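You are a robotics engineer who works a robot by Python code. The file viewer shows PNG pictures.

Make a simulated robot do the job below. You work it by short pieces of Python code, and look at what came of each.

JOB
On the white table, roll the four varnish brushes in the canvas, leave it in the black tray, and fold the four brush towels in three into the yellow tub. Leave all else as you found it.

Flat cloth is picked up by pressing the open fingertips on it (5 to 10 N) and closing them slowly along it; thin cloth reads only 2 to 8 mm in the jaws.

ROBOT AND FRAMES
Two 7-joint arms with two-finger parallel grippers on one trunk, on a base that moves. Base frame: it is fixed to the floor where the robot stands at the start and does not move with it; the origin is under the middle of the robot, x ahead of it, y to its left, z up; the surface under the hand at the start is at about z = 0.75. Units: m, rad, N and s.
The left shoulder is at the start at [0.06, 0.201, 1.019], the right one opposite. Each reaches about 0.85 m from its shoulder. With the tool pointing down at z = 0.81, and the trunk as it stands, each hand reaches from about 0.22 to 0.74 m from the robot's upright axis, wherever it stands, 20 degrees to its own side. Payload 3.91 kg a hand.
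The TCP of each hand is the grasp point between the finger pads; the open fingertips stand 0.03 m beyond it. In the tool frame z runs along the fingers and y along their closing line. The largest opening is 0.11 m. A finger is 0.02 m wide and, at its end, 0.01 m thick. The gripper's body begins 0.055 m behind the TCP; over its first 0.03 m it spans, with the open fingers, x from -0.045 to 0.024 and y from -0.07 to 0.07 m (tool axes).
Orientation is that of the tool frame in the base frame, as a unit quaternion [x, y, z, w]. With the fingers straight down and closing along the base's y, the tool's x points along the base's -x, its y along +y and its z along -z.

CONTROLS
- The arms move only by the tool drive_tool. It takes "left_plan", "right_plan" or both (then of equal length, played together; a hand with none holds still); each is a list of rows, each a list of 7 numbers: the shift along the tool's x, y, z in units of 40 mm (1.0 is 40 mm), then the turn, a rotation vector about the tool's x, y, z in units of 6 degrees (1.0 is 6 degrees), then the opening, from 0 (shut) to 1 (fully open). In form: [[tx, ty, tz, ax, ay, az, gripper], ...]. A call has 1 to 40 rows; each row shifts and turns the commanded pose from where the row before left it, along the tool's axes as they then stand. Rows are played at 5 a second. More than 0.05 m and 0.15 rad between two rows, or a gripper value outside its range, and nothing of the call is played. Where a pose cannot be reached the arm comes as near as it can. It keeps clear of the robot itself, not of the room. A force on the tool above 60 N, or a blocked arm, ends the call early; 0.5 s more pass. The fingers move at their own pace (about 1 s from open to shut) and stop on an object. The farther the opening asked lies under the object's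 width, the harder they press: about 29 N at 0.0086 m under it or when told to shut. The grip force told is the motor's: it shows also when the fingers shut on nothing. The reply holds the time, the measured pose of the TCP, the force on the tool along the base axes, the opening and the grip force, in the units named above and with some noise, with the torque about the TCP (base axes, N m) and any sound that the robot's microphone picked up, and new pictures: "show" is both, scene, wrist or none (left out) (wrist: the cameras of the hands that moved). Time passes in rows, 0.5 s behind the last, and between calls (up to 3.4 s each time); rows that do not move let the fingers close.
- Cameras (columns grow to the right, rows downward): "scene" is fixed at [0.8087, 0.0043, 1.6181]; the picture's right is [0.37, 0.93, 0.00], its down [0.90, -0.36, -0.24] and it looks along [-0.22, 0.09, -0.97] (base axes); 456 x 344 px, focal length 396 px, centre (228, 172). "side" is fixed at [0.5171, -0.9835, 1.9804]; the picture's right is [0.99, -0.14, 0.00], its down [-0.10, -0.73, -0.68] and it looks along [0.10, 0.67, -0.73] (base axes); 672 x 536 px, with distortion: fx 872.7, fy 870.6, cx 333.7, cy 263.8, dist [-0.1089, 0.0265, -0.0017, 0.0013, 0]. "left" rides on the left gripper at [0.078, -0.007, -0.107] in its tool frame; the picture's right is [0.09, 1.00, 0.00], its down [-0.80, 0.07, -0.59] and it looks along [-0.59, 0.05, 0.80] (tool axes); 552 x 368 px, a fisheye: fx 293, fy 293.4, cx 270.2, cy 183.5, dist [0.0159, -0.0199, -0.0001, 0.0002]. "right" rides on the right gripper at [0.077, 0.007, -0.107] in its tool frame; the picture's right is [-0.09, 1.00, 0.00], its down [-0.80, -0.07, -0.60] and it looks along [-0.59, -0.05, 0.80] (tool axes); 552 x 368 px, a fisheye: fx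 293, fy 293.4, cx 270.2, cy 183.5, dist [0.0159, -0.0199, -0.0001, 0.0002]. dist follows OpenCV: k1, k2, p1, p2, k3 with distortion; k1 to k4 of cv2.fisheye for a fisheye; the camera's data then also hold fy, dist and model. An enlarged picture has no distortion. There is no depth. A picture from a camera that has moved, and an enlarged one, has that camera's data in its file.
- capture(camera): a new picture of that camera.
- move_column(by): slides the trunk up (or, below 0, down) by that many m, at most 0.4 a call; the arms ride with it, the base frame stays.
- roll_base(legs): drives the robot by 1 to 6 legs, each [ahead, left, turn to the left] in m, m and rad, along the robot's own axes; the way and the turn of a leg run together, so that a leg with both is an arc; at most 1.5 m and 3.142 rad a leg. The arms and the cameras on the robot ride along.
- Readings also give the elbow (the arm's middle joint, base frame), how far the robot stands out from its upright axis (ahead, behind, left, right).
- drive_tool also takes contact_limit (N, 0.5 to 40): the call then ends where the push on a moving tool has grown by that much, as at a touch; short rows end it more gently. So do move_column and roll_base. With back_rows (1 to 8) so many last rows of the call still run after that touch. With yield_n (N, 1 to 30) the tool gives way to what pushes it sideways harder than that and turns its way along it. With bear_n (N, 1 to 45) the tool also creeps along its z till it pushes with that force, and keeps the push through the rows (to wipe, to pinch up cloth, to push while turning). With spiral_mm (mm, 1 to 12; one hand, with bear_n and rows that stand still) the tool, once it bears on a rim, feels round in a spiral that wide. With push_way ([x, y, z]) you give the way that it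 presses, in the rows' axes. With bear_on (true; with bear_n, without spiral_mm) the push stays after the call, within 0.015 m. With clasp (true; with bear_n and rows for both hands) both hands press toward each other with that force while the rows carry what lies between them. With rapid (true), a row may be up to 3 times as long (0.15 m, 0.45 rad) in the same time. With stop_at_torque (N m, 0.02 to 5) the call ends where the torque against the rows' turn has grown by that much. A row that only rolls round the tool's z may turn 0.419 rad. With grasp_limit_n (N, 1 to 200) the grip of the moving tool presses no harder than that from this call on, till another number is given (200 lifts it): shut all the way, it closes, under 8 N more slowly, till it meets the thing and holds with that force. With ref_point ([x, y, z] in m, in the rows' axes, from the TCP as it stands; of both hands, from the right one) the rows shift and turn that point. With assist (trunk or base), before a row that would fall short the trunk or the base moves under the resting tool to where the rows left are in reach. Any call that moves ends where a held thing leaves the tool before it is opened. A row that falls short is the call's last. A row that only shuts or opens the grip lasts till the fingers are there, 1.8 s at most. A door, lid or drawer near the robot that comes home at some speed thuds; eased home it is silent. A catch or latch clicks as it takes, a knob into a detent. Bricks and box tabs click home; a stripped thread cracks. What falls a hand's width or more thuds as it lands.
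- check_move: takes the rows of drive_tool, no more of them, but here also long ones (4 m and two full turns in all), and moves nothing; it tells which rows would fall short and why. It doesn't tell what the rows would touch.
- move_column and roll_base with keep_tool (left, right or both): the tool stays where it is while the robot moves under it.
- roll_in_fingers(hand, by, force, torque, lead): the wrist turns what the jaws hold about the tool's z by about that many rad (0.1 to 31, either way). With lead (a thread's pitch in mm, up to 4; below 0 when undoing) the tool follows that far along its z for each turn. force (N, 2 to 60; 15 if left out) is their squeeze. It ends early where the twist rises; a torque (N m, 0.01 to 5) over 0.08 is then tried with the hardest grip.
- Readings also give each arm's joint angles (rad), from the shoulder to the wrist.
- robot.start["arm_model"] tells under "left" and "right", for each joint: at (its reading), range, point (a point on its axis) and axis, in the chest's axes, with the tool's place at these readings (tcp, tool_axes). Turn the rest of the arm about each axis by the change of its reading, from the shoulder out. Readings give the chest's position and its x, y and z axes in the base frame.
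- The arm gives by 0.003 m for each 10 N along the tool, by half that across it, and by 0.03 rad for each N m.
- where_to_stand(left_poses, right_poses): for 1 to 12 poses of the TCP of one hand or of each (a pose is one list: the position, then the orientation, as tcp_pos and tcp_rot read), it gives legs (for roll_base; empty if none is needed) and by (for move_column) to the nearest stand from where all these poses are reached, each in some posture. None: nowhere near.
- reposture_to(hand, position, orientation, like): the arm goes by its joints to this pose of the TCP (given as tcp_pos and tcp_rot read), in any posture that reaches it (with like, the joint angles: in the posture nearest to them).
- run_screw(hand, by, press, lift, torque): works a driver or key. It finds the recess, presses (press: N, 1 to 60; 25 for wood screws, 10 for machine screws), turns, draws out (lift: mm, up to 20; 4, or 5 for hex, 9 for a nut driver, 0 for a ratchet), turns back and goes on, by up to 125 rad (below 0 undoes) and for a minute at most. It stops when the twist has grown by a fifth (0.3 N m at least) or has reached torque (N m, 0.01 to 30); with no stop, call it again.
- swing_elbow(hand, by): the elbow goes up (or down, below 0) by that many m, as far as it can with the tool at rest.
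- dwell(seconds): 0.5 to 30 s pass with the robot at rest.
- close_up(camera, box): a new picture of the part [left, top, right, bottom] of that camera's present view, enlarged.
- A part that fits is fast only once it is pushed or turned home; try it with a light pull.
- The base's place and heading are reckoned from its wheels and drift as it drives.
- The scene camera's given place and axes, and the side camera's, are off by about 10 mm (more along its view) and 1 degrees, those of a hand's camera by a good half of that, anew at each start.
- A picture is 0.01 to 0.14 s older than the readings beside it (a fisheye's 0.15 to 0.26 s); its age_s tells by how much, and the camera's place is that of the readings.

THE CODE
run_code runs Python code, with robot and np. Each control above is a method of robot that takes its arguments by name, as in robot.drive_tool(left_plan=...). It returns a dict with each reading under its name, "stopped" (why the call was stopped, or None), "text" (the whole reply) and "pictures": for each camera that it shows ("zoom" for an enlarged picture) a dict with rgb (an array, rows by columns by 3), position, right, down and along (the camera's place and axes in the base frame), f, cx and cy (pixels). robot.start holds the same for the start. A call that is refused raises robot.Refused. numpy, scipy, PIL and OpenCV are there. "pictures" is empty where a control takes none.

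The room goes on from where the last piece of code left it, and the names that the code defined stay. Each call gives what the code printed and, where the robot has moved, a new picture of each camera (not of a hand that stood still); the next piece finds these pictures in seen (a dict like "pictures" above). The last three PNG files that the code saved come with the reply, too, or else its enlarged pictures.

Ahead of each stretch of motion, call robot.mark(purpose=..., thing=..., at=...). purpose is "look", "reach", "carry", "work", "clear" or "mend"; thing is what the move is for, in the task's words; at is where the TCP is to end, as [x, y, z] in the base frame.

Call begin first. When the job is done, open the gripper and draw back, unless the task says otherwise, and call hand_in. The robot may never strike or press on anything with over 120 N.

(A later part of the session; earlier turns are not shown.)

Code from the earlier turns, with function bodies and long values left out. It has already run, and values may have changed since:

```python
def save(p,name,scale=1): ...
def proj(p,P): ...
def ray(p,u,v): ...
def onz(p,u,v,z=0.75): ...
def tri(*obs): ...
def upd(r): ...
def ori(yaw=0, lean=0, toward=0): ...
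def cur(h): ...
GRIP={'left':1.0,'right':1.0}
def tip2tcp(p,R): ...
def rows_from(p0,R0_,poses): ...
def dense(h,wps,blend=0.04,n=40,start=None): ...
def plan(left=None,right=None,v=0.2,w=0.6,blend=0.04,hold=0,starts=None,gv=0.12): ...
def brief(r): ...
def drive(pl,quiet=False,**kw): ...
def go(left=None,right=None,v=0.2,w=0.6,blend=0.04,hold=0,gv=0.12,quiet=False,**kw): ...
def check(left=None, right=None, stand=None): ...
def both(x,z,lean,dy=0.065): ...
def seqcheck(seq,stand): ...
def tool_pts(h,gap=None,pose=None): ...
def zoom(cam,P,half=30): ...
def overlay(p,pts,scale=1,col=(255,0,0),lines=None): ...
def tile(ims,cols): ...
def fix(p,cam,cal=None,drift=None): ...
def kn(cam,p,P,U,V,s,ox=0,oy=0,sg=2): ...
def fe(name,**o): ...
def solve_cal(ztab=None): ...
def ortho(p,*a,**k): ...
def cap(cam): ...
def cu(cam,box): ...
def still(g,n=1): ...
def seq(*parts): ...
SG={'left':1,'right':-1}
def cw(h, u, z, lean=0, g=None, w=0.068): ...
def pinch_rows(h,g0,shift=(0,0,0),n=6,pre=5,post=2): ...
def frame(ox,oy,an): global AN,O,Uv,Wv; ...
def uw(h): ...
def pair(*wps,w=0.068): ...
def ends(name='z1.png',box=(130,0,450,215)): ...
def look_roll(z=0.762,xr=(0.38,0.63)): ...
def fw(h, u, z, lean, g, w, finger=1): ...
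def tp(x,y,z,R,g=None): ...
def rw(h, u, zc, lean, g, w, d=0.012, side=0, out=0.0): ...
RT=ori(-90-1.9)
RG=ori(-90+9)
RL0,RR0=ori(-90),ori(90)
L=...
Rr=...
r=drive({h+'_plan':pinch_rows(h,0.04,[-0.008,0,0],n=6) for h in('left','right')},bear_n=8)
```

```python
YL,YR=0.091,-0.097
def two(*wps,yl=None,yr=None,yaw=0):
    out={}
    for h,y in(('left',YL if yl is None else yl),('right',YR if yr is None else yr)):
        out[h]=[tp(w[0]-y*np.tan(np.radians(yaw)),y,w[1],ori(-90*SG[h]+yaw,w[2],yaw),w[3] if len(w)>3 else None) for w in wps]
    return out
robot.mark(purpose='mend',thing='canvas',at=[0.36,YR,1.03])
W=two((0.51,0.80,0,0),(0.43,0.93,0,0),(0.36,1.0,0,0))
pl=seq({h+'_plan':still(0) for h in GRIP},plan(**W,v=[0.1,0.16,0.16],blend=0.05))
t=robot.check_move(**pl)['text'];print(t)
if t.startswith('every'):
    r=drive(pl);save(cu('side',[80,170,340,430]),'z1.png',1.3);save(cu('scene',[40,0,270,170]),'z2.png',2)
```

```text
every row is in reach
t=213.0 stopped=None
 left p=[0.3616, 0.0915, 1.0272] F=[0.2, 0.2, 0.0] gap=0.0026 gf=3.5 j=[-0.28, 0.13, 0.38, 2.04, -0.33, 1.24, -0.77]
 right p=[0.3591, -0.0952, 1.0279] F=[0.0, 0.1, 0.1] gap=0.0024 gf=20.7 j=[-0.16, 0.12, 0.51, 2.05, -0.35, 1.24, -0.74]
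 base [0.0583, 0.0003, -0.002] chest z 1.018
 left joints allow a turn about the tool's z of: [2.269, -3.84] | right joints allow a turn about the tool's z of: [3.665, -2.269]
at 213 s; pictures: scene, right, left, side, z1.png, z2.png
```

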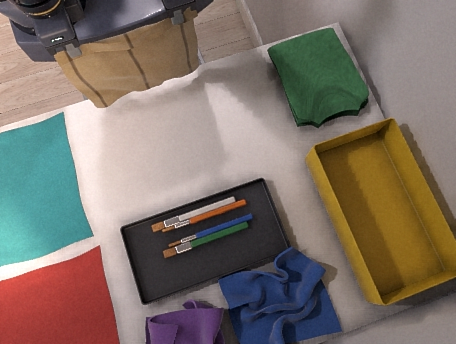

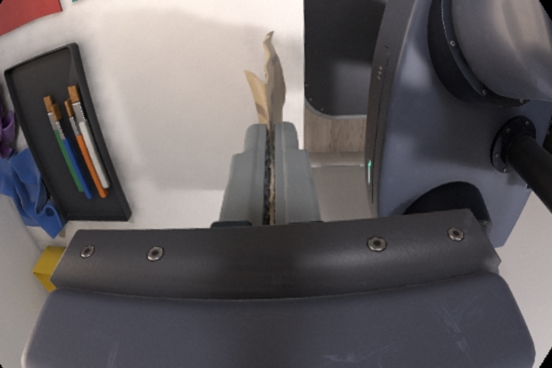

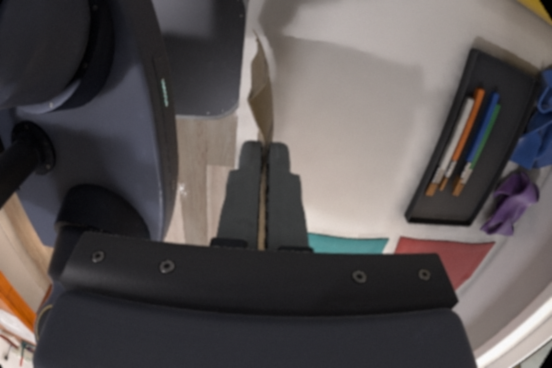

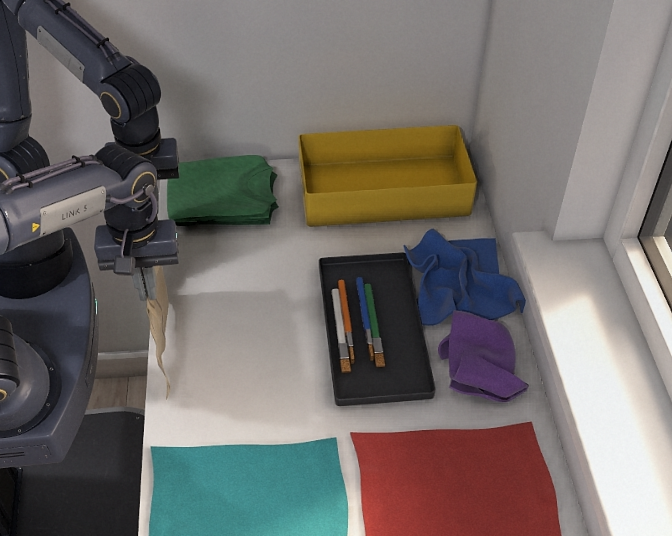

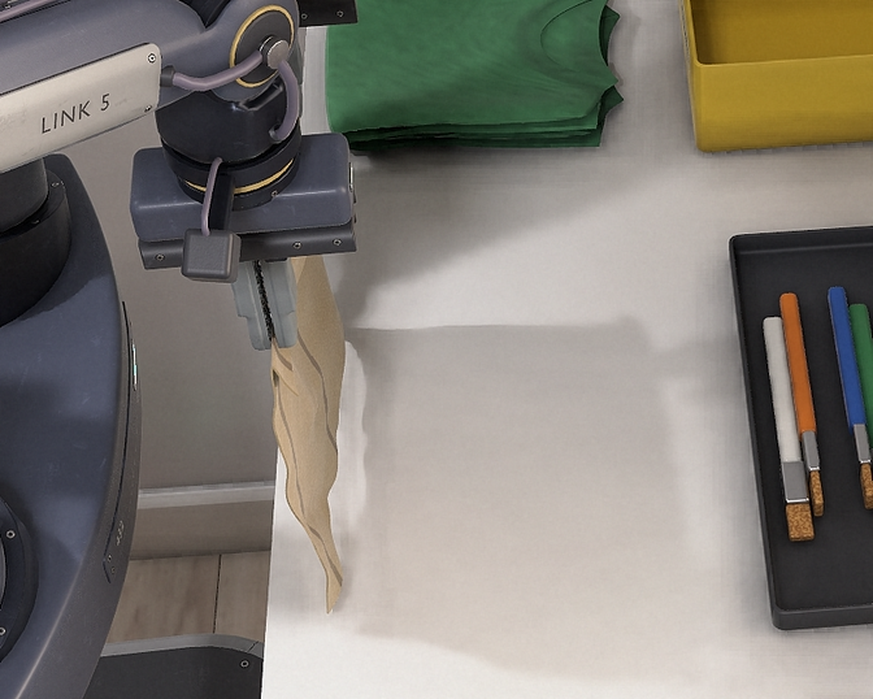

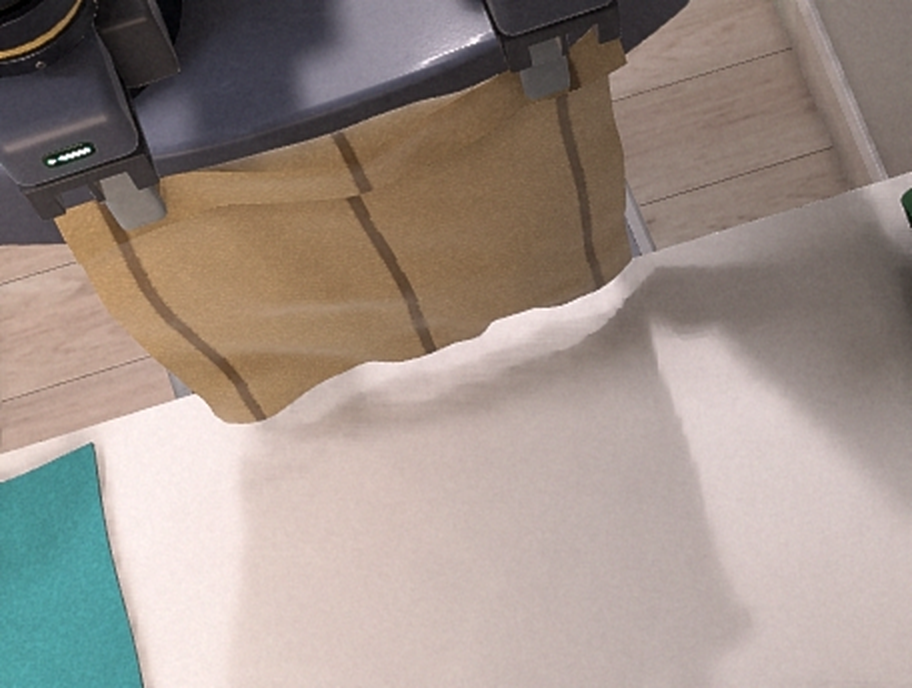

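```python
robot.mark(purpose='mend',thing='canvas',at=[0.585,YR,0.785])
W=two((0.335,0.99,0,0),(0.352,0.962,3,0),(0.45,0.88,12,0),(0.545,0.79,22,0),(0.572,0.759,25,0),yaw=-2)
pl=plan(**W,v=[0.08,0.08,0.13,0.13,0.07],blend=0.02)
t=robot.check_move(**pl)['text'];print(t)
if t.startswith('every'):
    r=drive(pl);look_roll(z=0.752,xr=(0.31,0.65))
```

```text
every row is in reach
t=217.5 stopped=None
 left p=[0.5887, 0.091, 0.7868] F=[-0.1, 0.0, 0.2] gap=0.0026 gf=3.7 j=[-0.07, 1.23, 0.19, 1.03, -0.43, 1.43, -1.16]
 right p=[0.5807, -0.0973, 0.7853] F=[0.1, -0.2, 0.3] gap=0.0022 gf=20.0 j=[-0.01, 1.21, 0.27, 1.09, -0.48, 1.41, -1.07]
 base [0.0583, 0.0003, -0.002] chest z 1.018
 left joints allow a turn about the tool's z of: [2.094, -4.712] | right joints allow a turn about the tool's z of: [4.712, -2.094]
at 217 s; pictures: scene, right, left, side, o1.png, z1.png, z3.png
```

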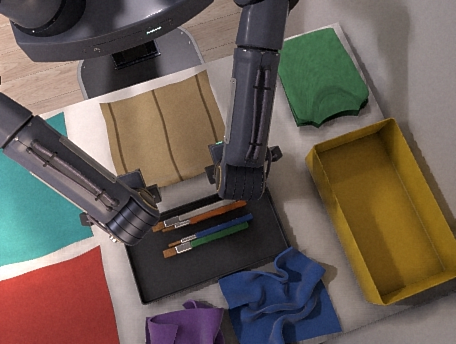

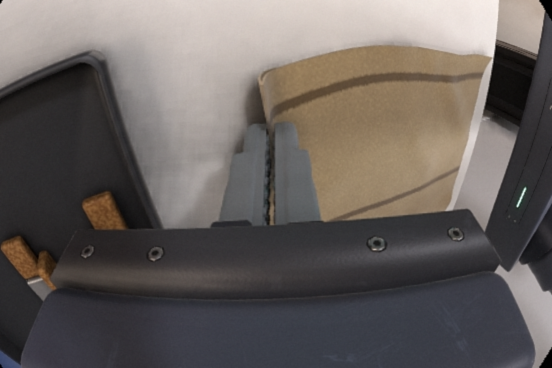

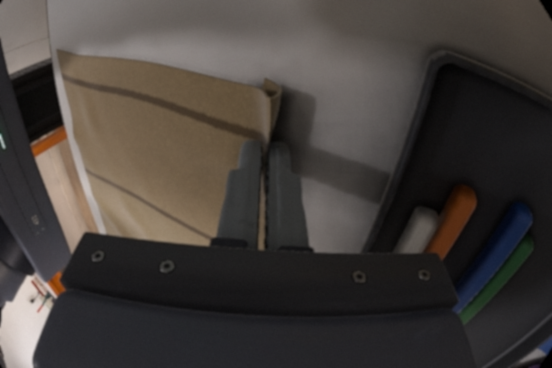

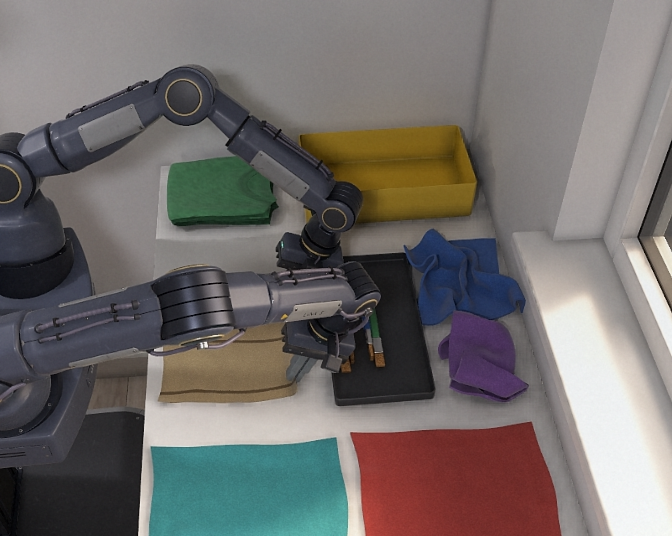

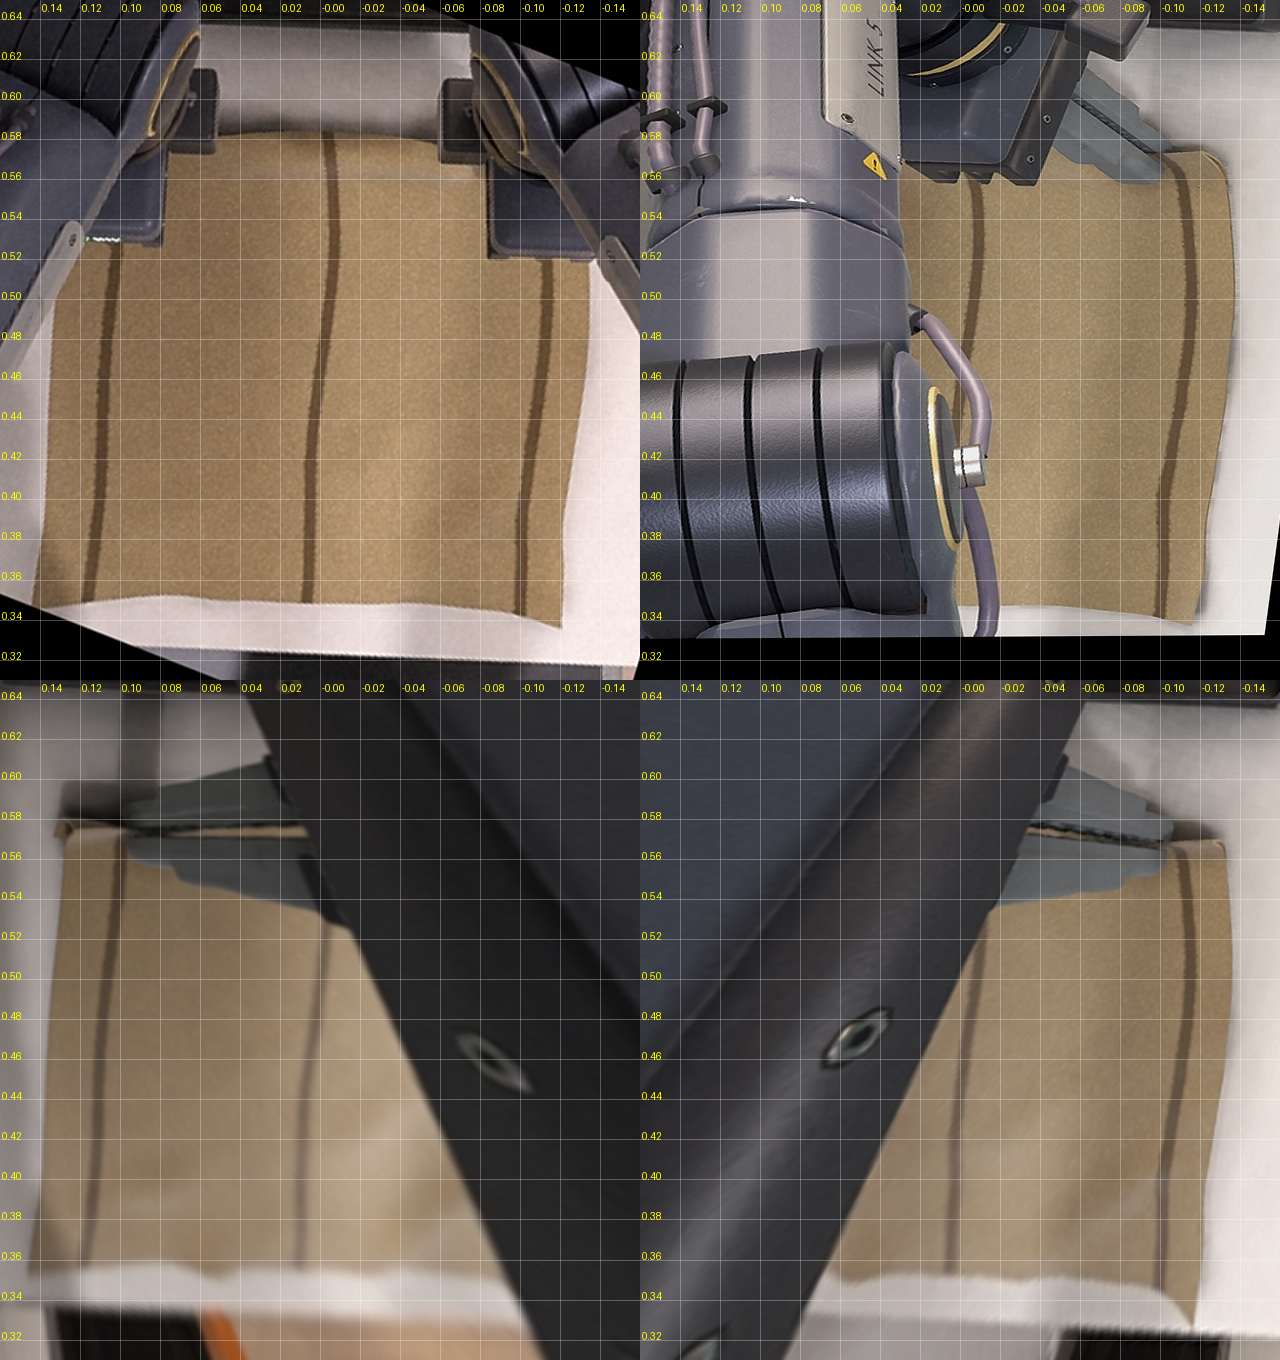

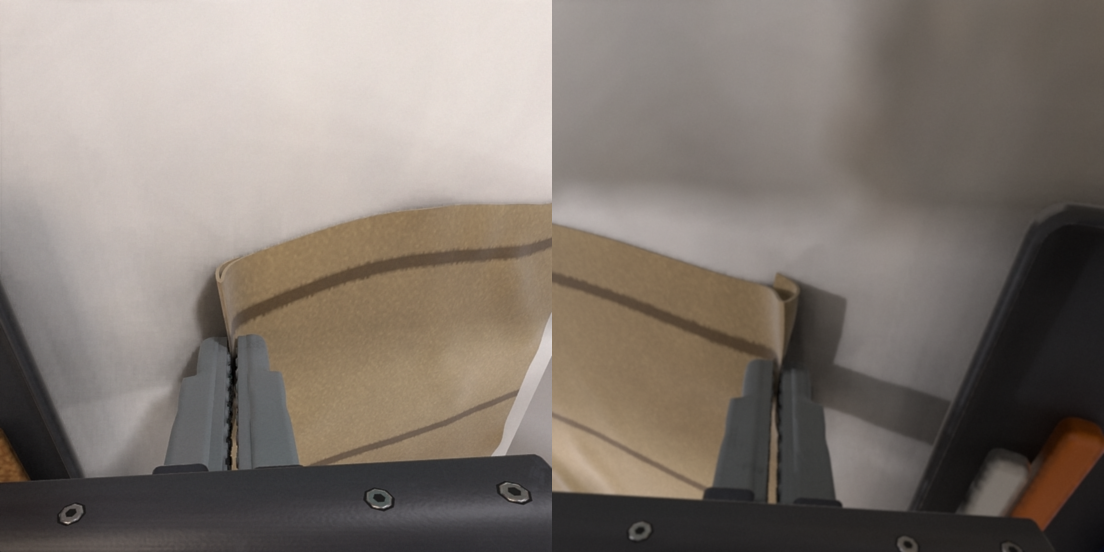

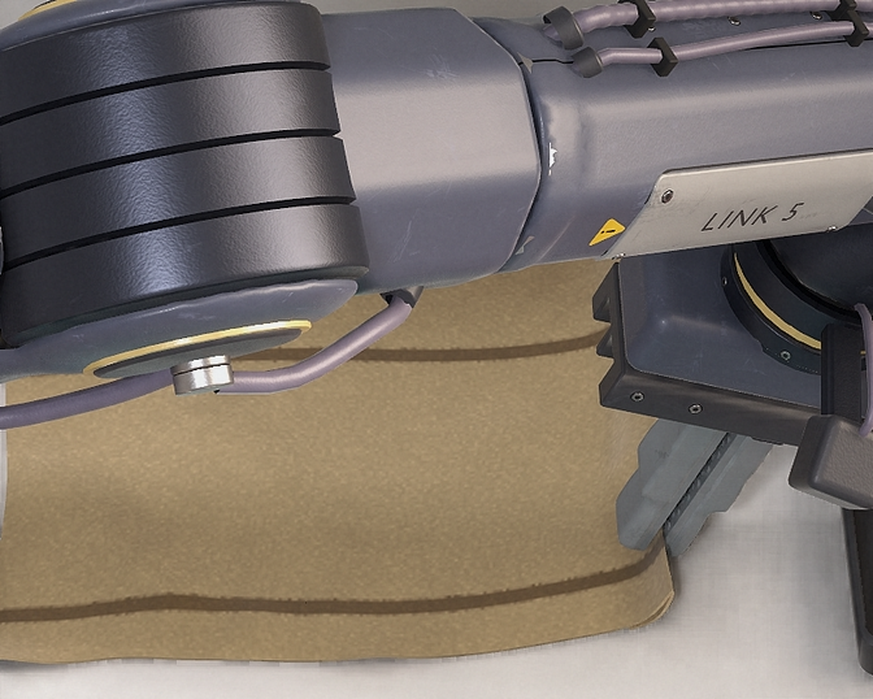

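```python
W=two((0.571,0.775,10,0),(0.572,0.776,-14,0),(0.573,0.760,-12,0),(0.570,0.7535,0,0),yaw=-2)
r=go(**W,v=0.05,w=0.5,blend=0.005,quiet=True)
def spread_rows(h,g1,shift,n=5,pre=2):
    p,R=cur(h);t=R.inv().apply(np.asarray(shift,float))/0.04/n
    return still(0,pre)+[[float(t[0]),float(t[1]),0.0,0,0,0,float(g1*(i+1)/n/0.11)] for i in range(n)]+still(g1,1)
r=drive({h+'_plan':spread_rows(h,0.04,[0.019,0,0]) for h in('left','right')},bear_n=3)
look_roll(z=0.752,xr=(0.31,0.65))
```

```text
t=222.4 stopped=None
 left p=[0.5919, 0.0911, 0.7834] F=[0.1, 0.0, -0.1] gap=0.0396 gf=0.1 j=[-0.12, 1.01, 0.12, 1.46, -0.62, 0.84, -0.96]
 right p=[0.5859, -0.0976, 0.7831] F=[0.1, -0.2, 0.1] gap=0.0402 gf=0.0 j=[-0.04, 1.0, 0.22, 1.5, -0.72, 0.86, -0.83]
 base [0.0583, 0.0003, -0.002] chest z 1.019
 left joints allow a turn about the tool's z of: [2.269, -5.061] | right joints allow a turn about the tool's z of: [4.887, -2.443]
at 222 s; pictures: scene, right, left, side, o1.png, z1.png, z3.png
```

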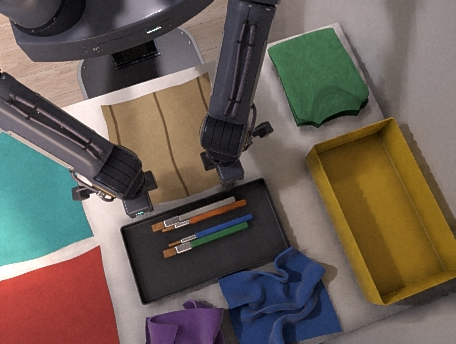

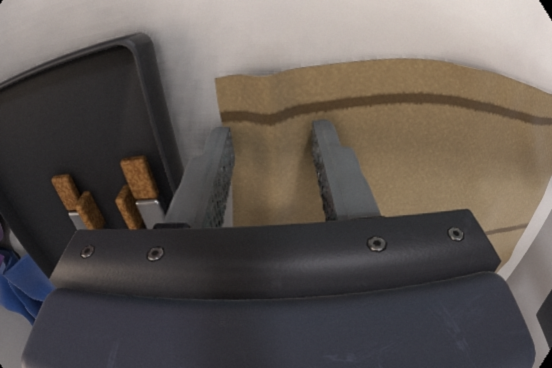

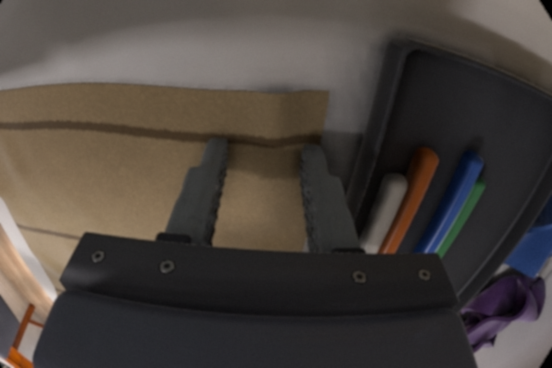

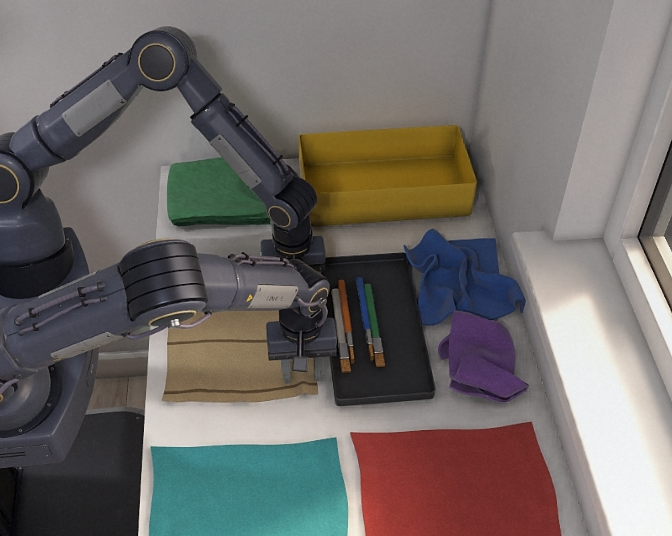

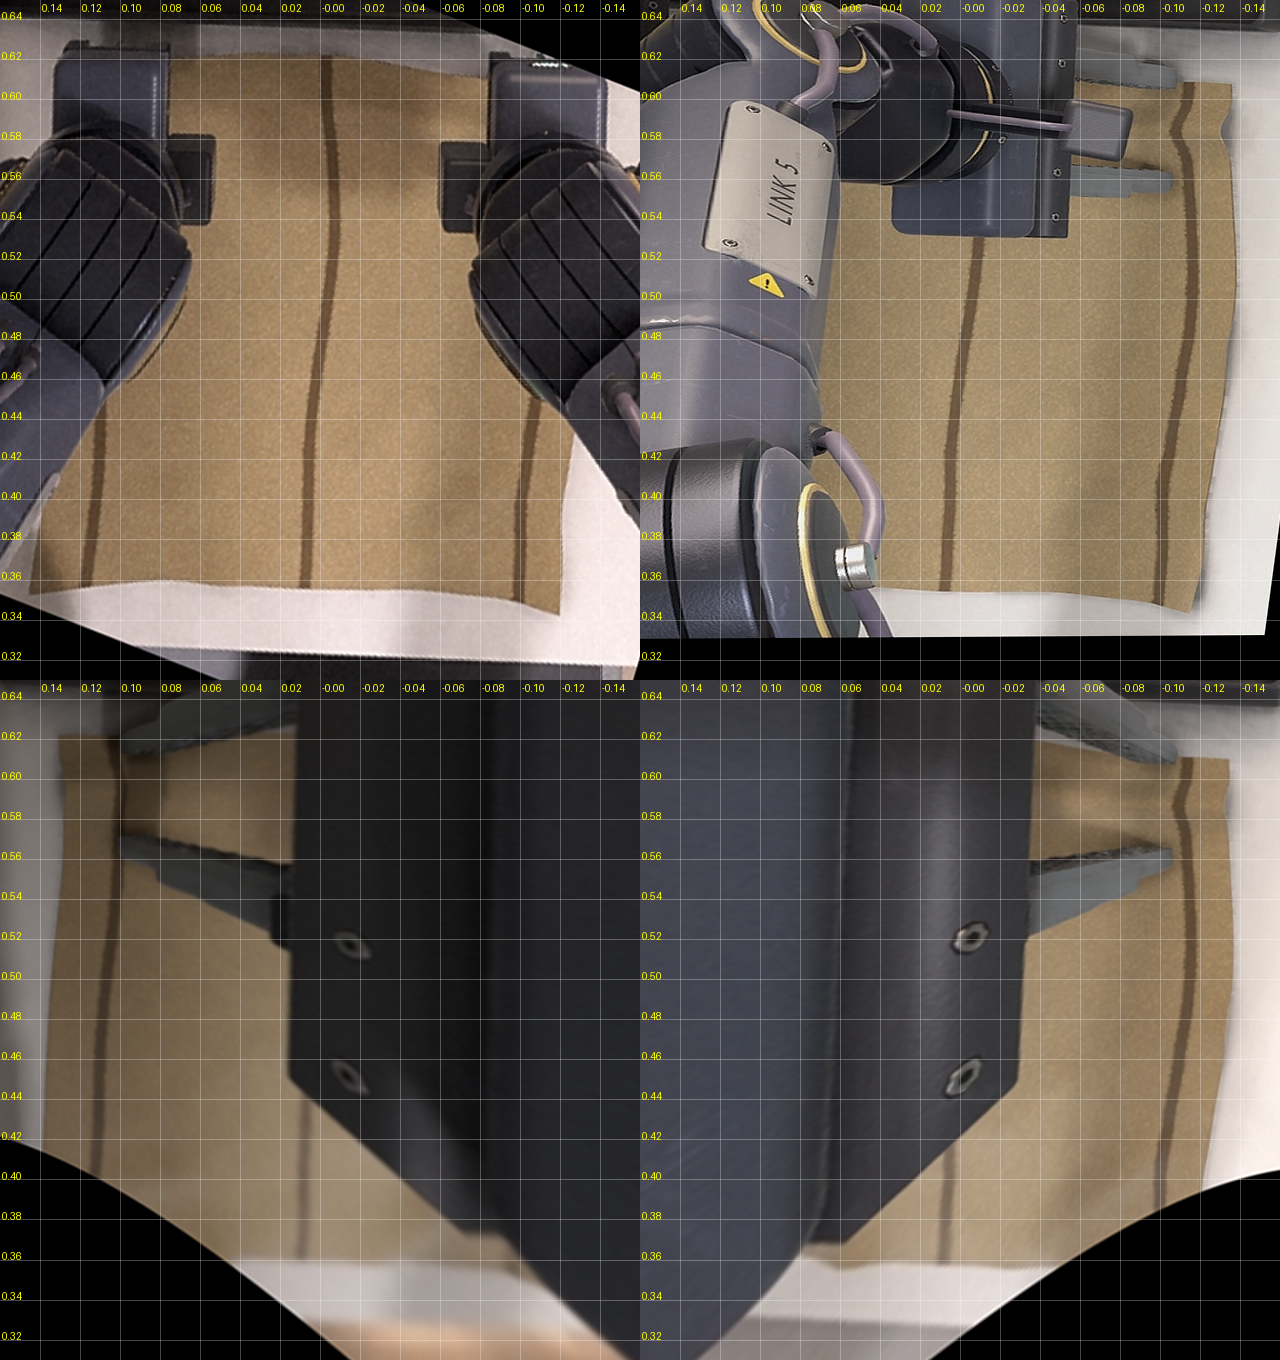

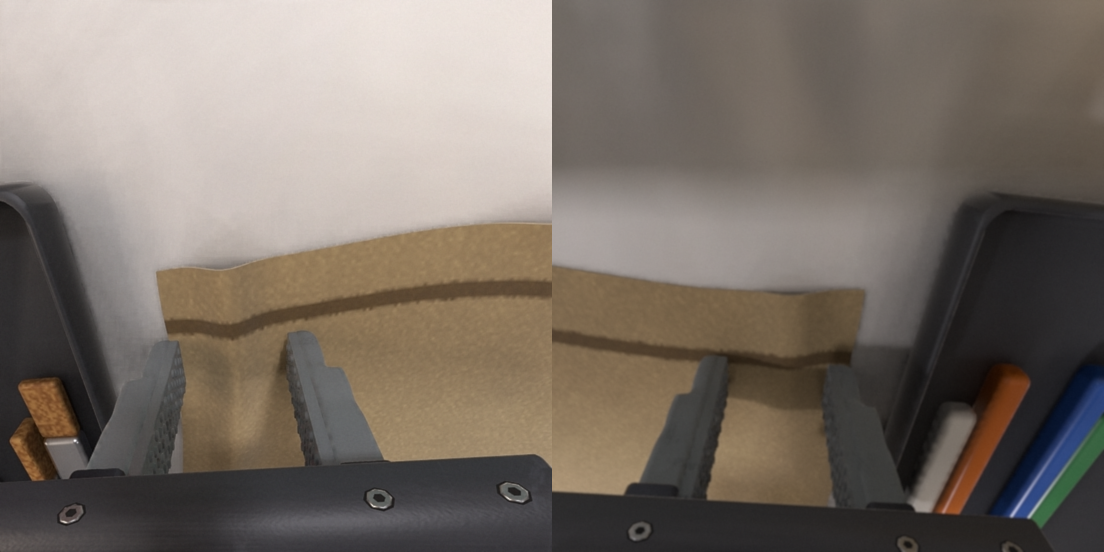

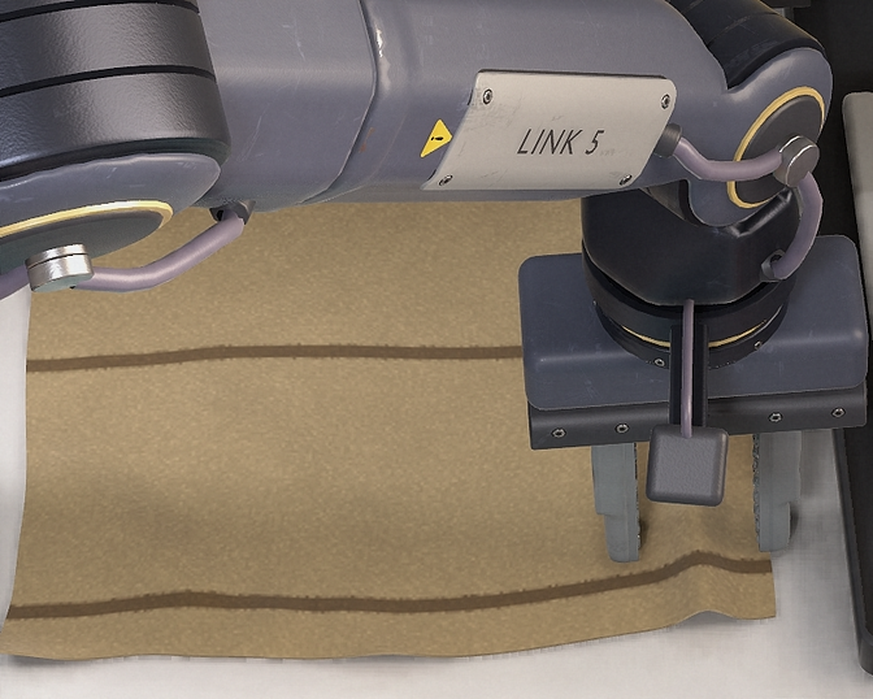

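```python
zs=cu('scene',[115,175,300,310]);ortho(zs,(0.62,0.78),(-0.18,0.18),z=0.764,res=0.0003,grid=0.01,name='o1.png')
```

```text
at 222 s; pictures: o1.png
```

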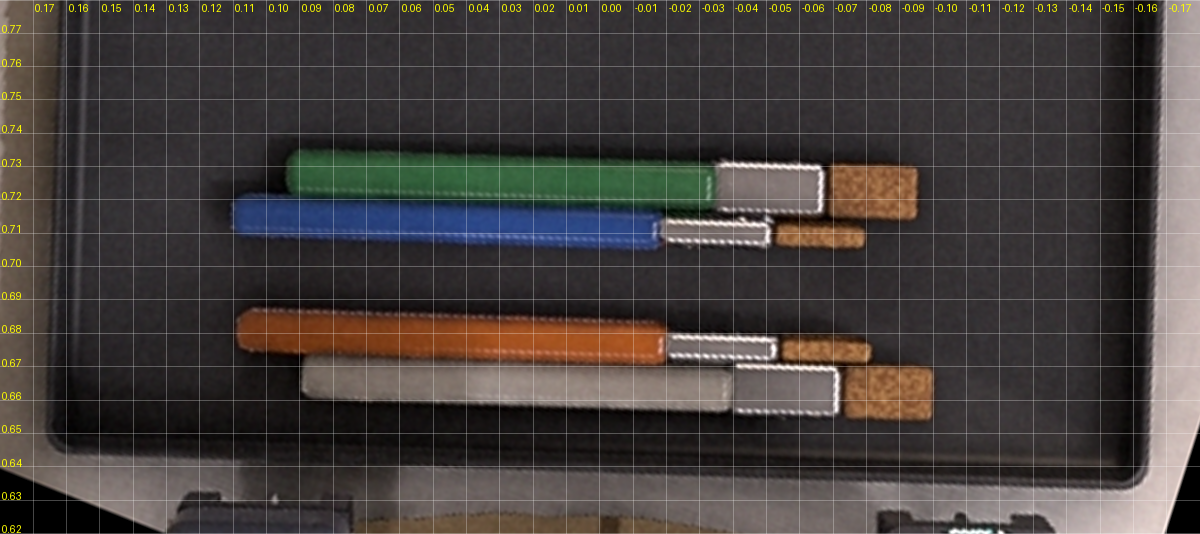

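```python
RT=ori(-90-1.7);RC=ori(-90-2.3)
robot.mark(purpose='reach',thing='varnish brushes',at=[0.720,0.022,0.787])
L=[tp(0.594,0.088,0.795,RT,0.04),tp(0.70,0.03,0.81,RT,0.038),tp(0.720,0.022,0.79,RT,0.038),tp(0.720,0.022,0.7568,RT,0.038)]
Rr=[tp(0.586,-0.10,0.795,ori(88),0.04),tp(0.575,-0.17,0.83,ori(88),0.036),tp(0.575,-0.18,0.83,ori(88),0.036),tp(0.575,-0.18,0.83,ori(88),0.036)]
pl=seq(plan(left=L,right=Rr,v=[0.1,0.18,0.12,0.06],blend=0.02),{'left_plan':still(0),'right_plan':still(0.036)})
t=robot.check_move(**pl)['text'];print(t)
if t.startswith('every'):
    r=drive(pl,grasp_limit_n=16)
    if 0.02<r['left_finger_gap']<0.031:
        robot.mark(purpose='carry',thing='varnish brushes',at=[0.525,0.0165,0.783])
        r=go(left=[tp(0.718,0.022,0.80,RT,0),tp(0.55,0.0165,0.80,RC,0),tp(0.525,0.0165,0.785,RC,0),tp(0.525,0.0165,0.7535,RC,0)],v=[0.1,0.2,0.12,0.05],blend=0.025)
```

```text
every row is in reach
t=230.6 stopped=None
 left p=[0.7196, 0.022, 0.788] F=[0.1, 0.1, -0.6] gap=0.0252 gf=14.1 j=[-0.22, 1.44, 0.18, 0.57, -0.54, 1.27, -1.16]
 right p=[0.5741, -0.1802, 0.8604] F=[0.1, 0.1, 0.1] gap=0.0372 gf=0.0 j=[0.09, 0.74, 0.26, 1.6, -0.65, 0.96, -1.02]
 base [0.0583, 0.0003, -0.002] chest z 1.019
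 left joints allow a turn about the tool's z of: [1.92, -4.363] | right joints allow a turn about the tool's z of: [5.236, -2.269]
t=233.3 stopped=None
 left p=[0.5244, 0.0171, 0.7825] F=[0.0, 0.0, -0.5] gap=0.0252 gf=13.7 j=[-0.32, 1.0, 0.09, 1.64, -0.63, 0.73, -0.72]
 right p=[0.5741, -0.1802, 0.8603] F=[-0.1, 0.0, 0.2] gap=0.0372 gf=0.2 j=[0.09, 0.74, 0.26, 1.6, -0.65, 0.96, -1.02]
 base [0.0583, 0.0004, -0.002] chest z 1.019
 left joints allow a turn about the tool's z of: [2.618, -4.887]
at 233 s; pictures: scene, right, left, side
```

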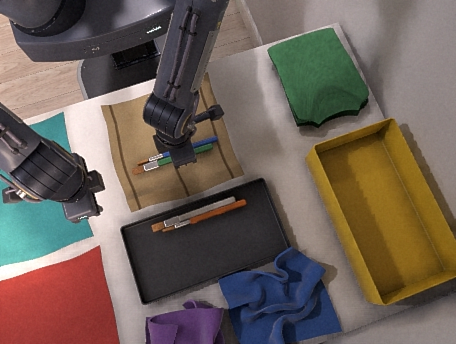

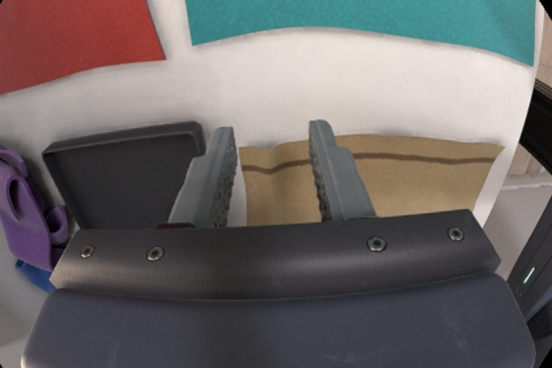

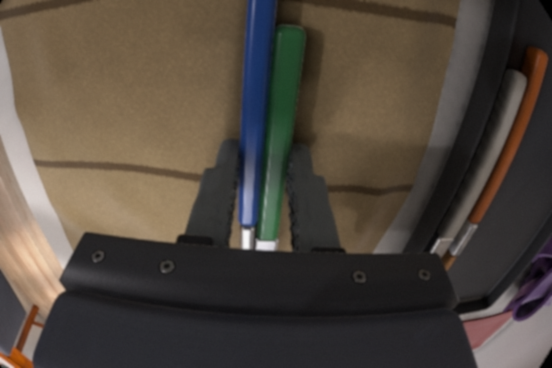

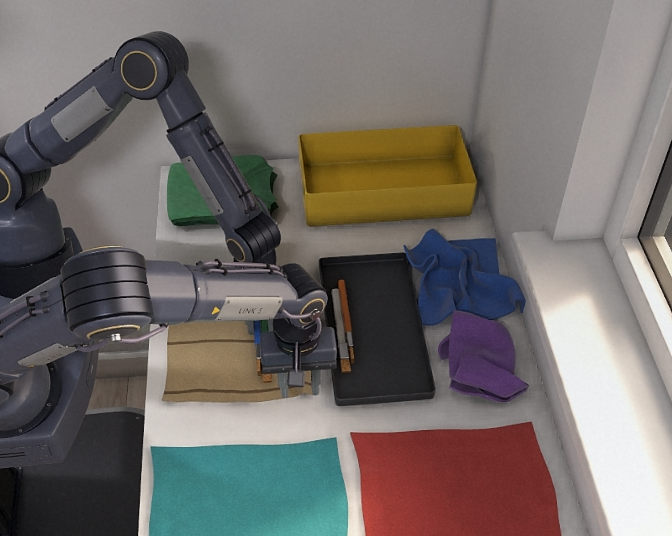

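```python
robot.mark(purpose='reach',thing='varnish brushes',at=[0.674,0.022,0.787])
GRIP['left']=0.035/0.11
L=[tp(0.525,0.0165,0.795,RC,0.035),tp(0.655,0.022,0.805,RT,0.035),tp(0.674,0.022,0.79,RT,0.035),tp(0.674,0.022,0.7568,RT,0.035)]
r=drive(seq({'left_plan':still(0.035)},plan(left=L,v=[0.1,0.18,0.12,0.06],blend=0.02),{'left_plan':still(0)}),grasp_limit_n=16)
if 0.02<r['left_finger_gap']<0.031:
    robot.mark(purpose='carry',thing='varnish brushes',at=[0.484,0.02,0.783])
    r=go(left=[tp(0.673,0.022,0.80,RT,0),tp(0.51,0.02,0.805,RC,0),tp(0.483,0.02,0.785,RC,0),tp(0.483,0.02,0.7543,RC,0)],v=[0.1,0.2,0.12,0.05],blend=0.025)
look_roll(z=0.762,xr=(0.33,0.65))
```

```text
t=241.4 stopped=None
 left p=[0.6745, 0.0226, 0.7869] F=[-0.1, 0.2, -0.2] gap=0.0252 gf=13.7 j=[-0.22, 1.28, 0.15, 0.93, -0.55, 1.1, -1.04]
 right p=[0.5743, -0.1802, 0.8605] F=[0.0, -0.1, -0.1] gap=0.0372 gf=0.0 j=[0.09, 0.74, 0.26, 1.6, -0.65, 0.96, -1.02]
 base [0.0583, 0.0003, -0.002] chest z 1.019
 left joints allow a turn about the tool's z of: [2.094, -4.538]
t=244.2 stopped=None
 left p=[0.4827, 0.0203, 0.7851] F=[-0.4, 0.5, -0.2] gap=0.0252 gf=13.4 j=[-0.35, 0.94, 0.08, 1.8, -0.67, 0.66, -0.62]
 right p=[0.5742, -0.1802, 0.8605] F=[0.0, 0.0, -0.1] gap=0.0372 gf=0.1 j=[0.09, 0.74, 0.26, 1.6, -0.65, 0.96, -1.02]
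 base [0.0583, 0.0004, -0.002] chest z 1.019
 left joints allow a turn about the tool's z of: [2.793, -5.061]
at 245 s; pictures: scene, left, side, o1.png, z1.png, z3.png
```

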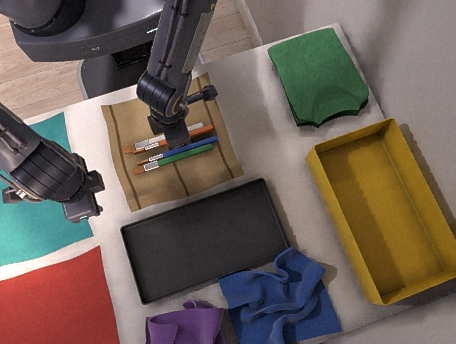

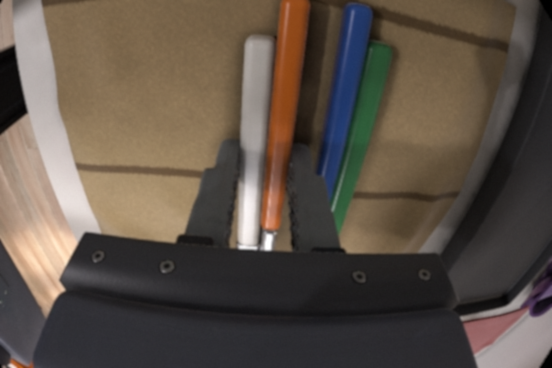

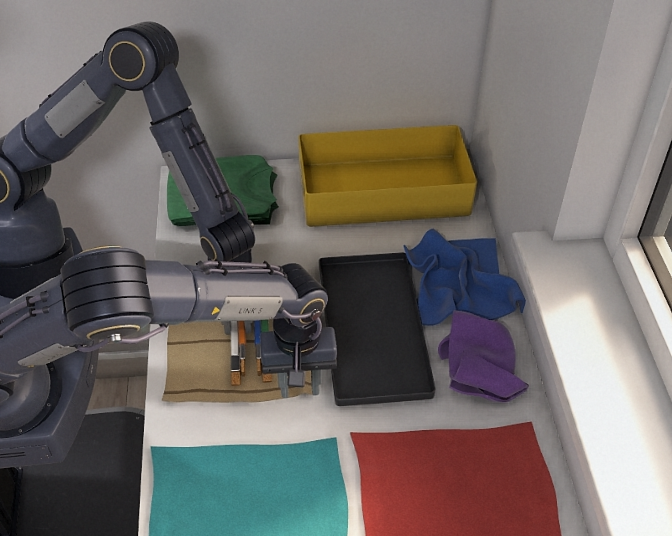

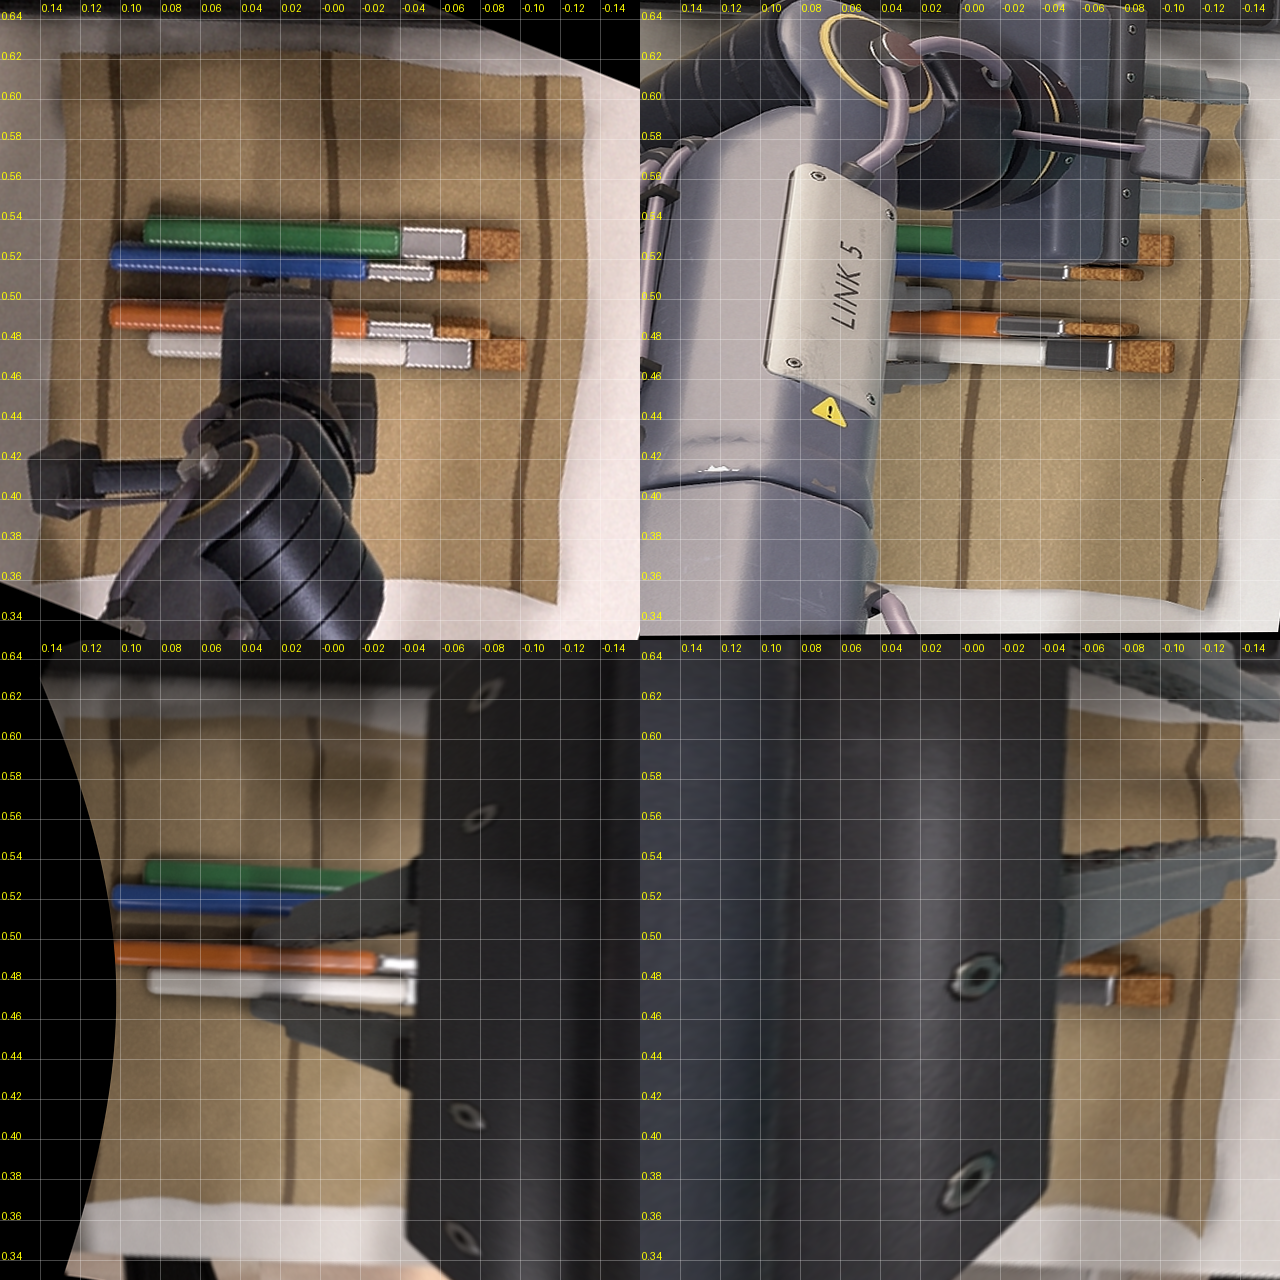

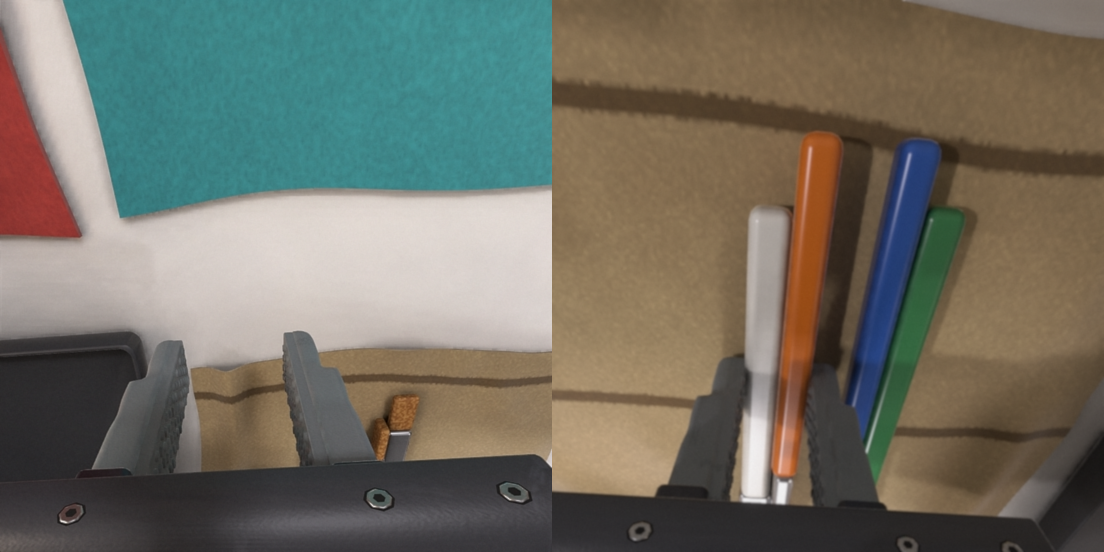

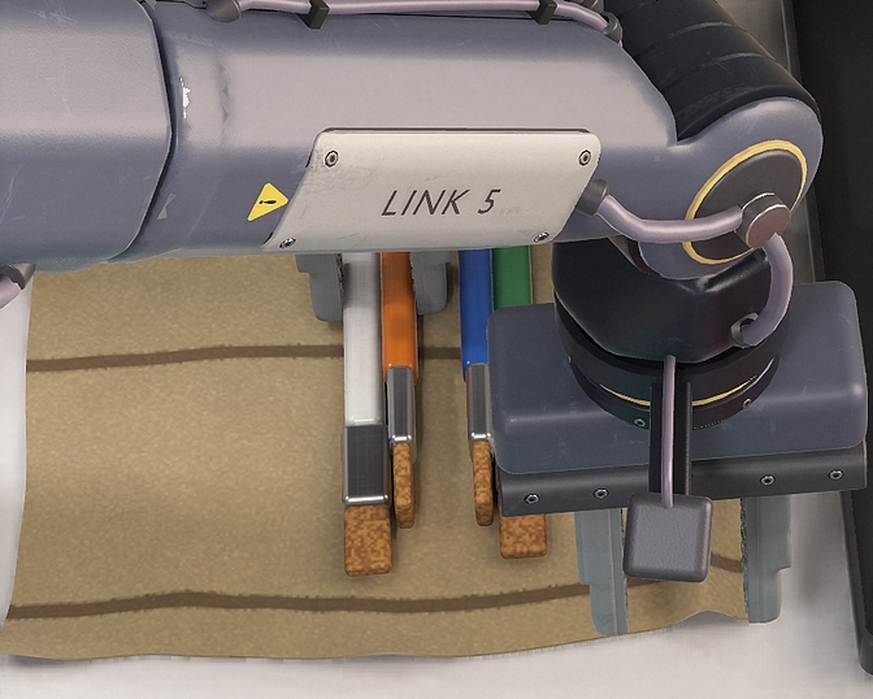

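```python
robot.mark(purpose='work',thing='varnish brushes',at=[0.513,0.012,0.784])
GRIP['left']=0.032/0.11
L=[tp(0.483,0.02,0.776,RC,0.033),tp(0.503,0.012,0.778,RC,0.082),tp(0.503,0.012,0.754,RC,0.082),tp(0.5045,0.012,0.754,RC,0.07),tp(0.5128,0.012,0.754,RC,0.051)]
r=drive(seq({'left_plan':still(0.032)},plan(left=L,v=[0.06,0.08,0.05,0.03,0.012],gv=0.06,blend=0.004,hold=1)),grasp_limit_n=200)
look_roll(z=0.762,xr=(0.33,0.65))
```

```text
t=249.2 stopped=None
 left p=[0.5128, 0.0124, 0.7839] F=[0.2, 0.1, -0.3] gap=0.0516 gf=2.6 j=[-0.32, 0.99, 0.11, 1.67, -0.64, 0.73, -0.69]
 right p=[0.5743, -0.1802, 0.8604] F=[0.1, -0.1, 0.1] gap=0.0372 gf=0.0 j=[0.09, 0.74, 0.26, 1.6, -0.65, 0.96, -1.02]
 base [0.0583, 0.0003, -0.002] chest z 1.019
 left joints allow a turn about the tool's z of: [2.618, -4.887]
at 249 s; pictures: scene, left, side, o1.png, z1.png, z3.png
```

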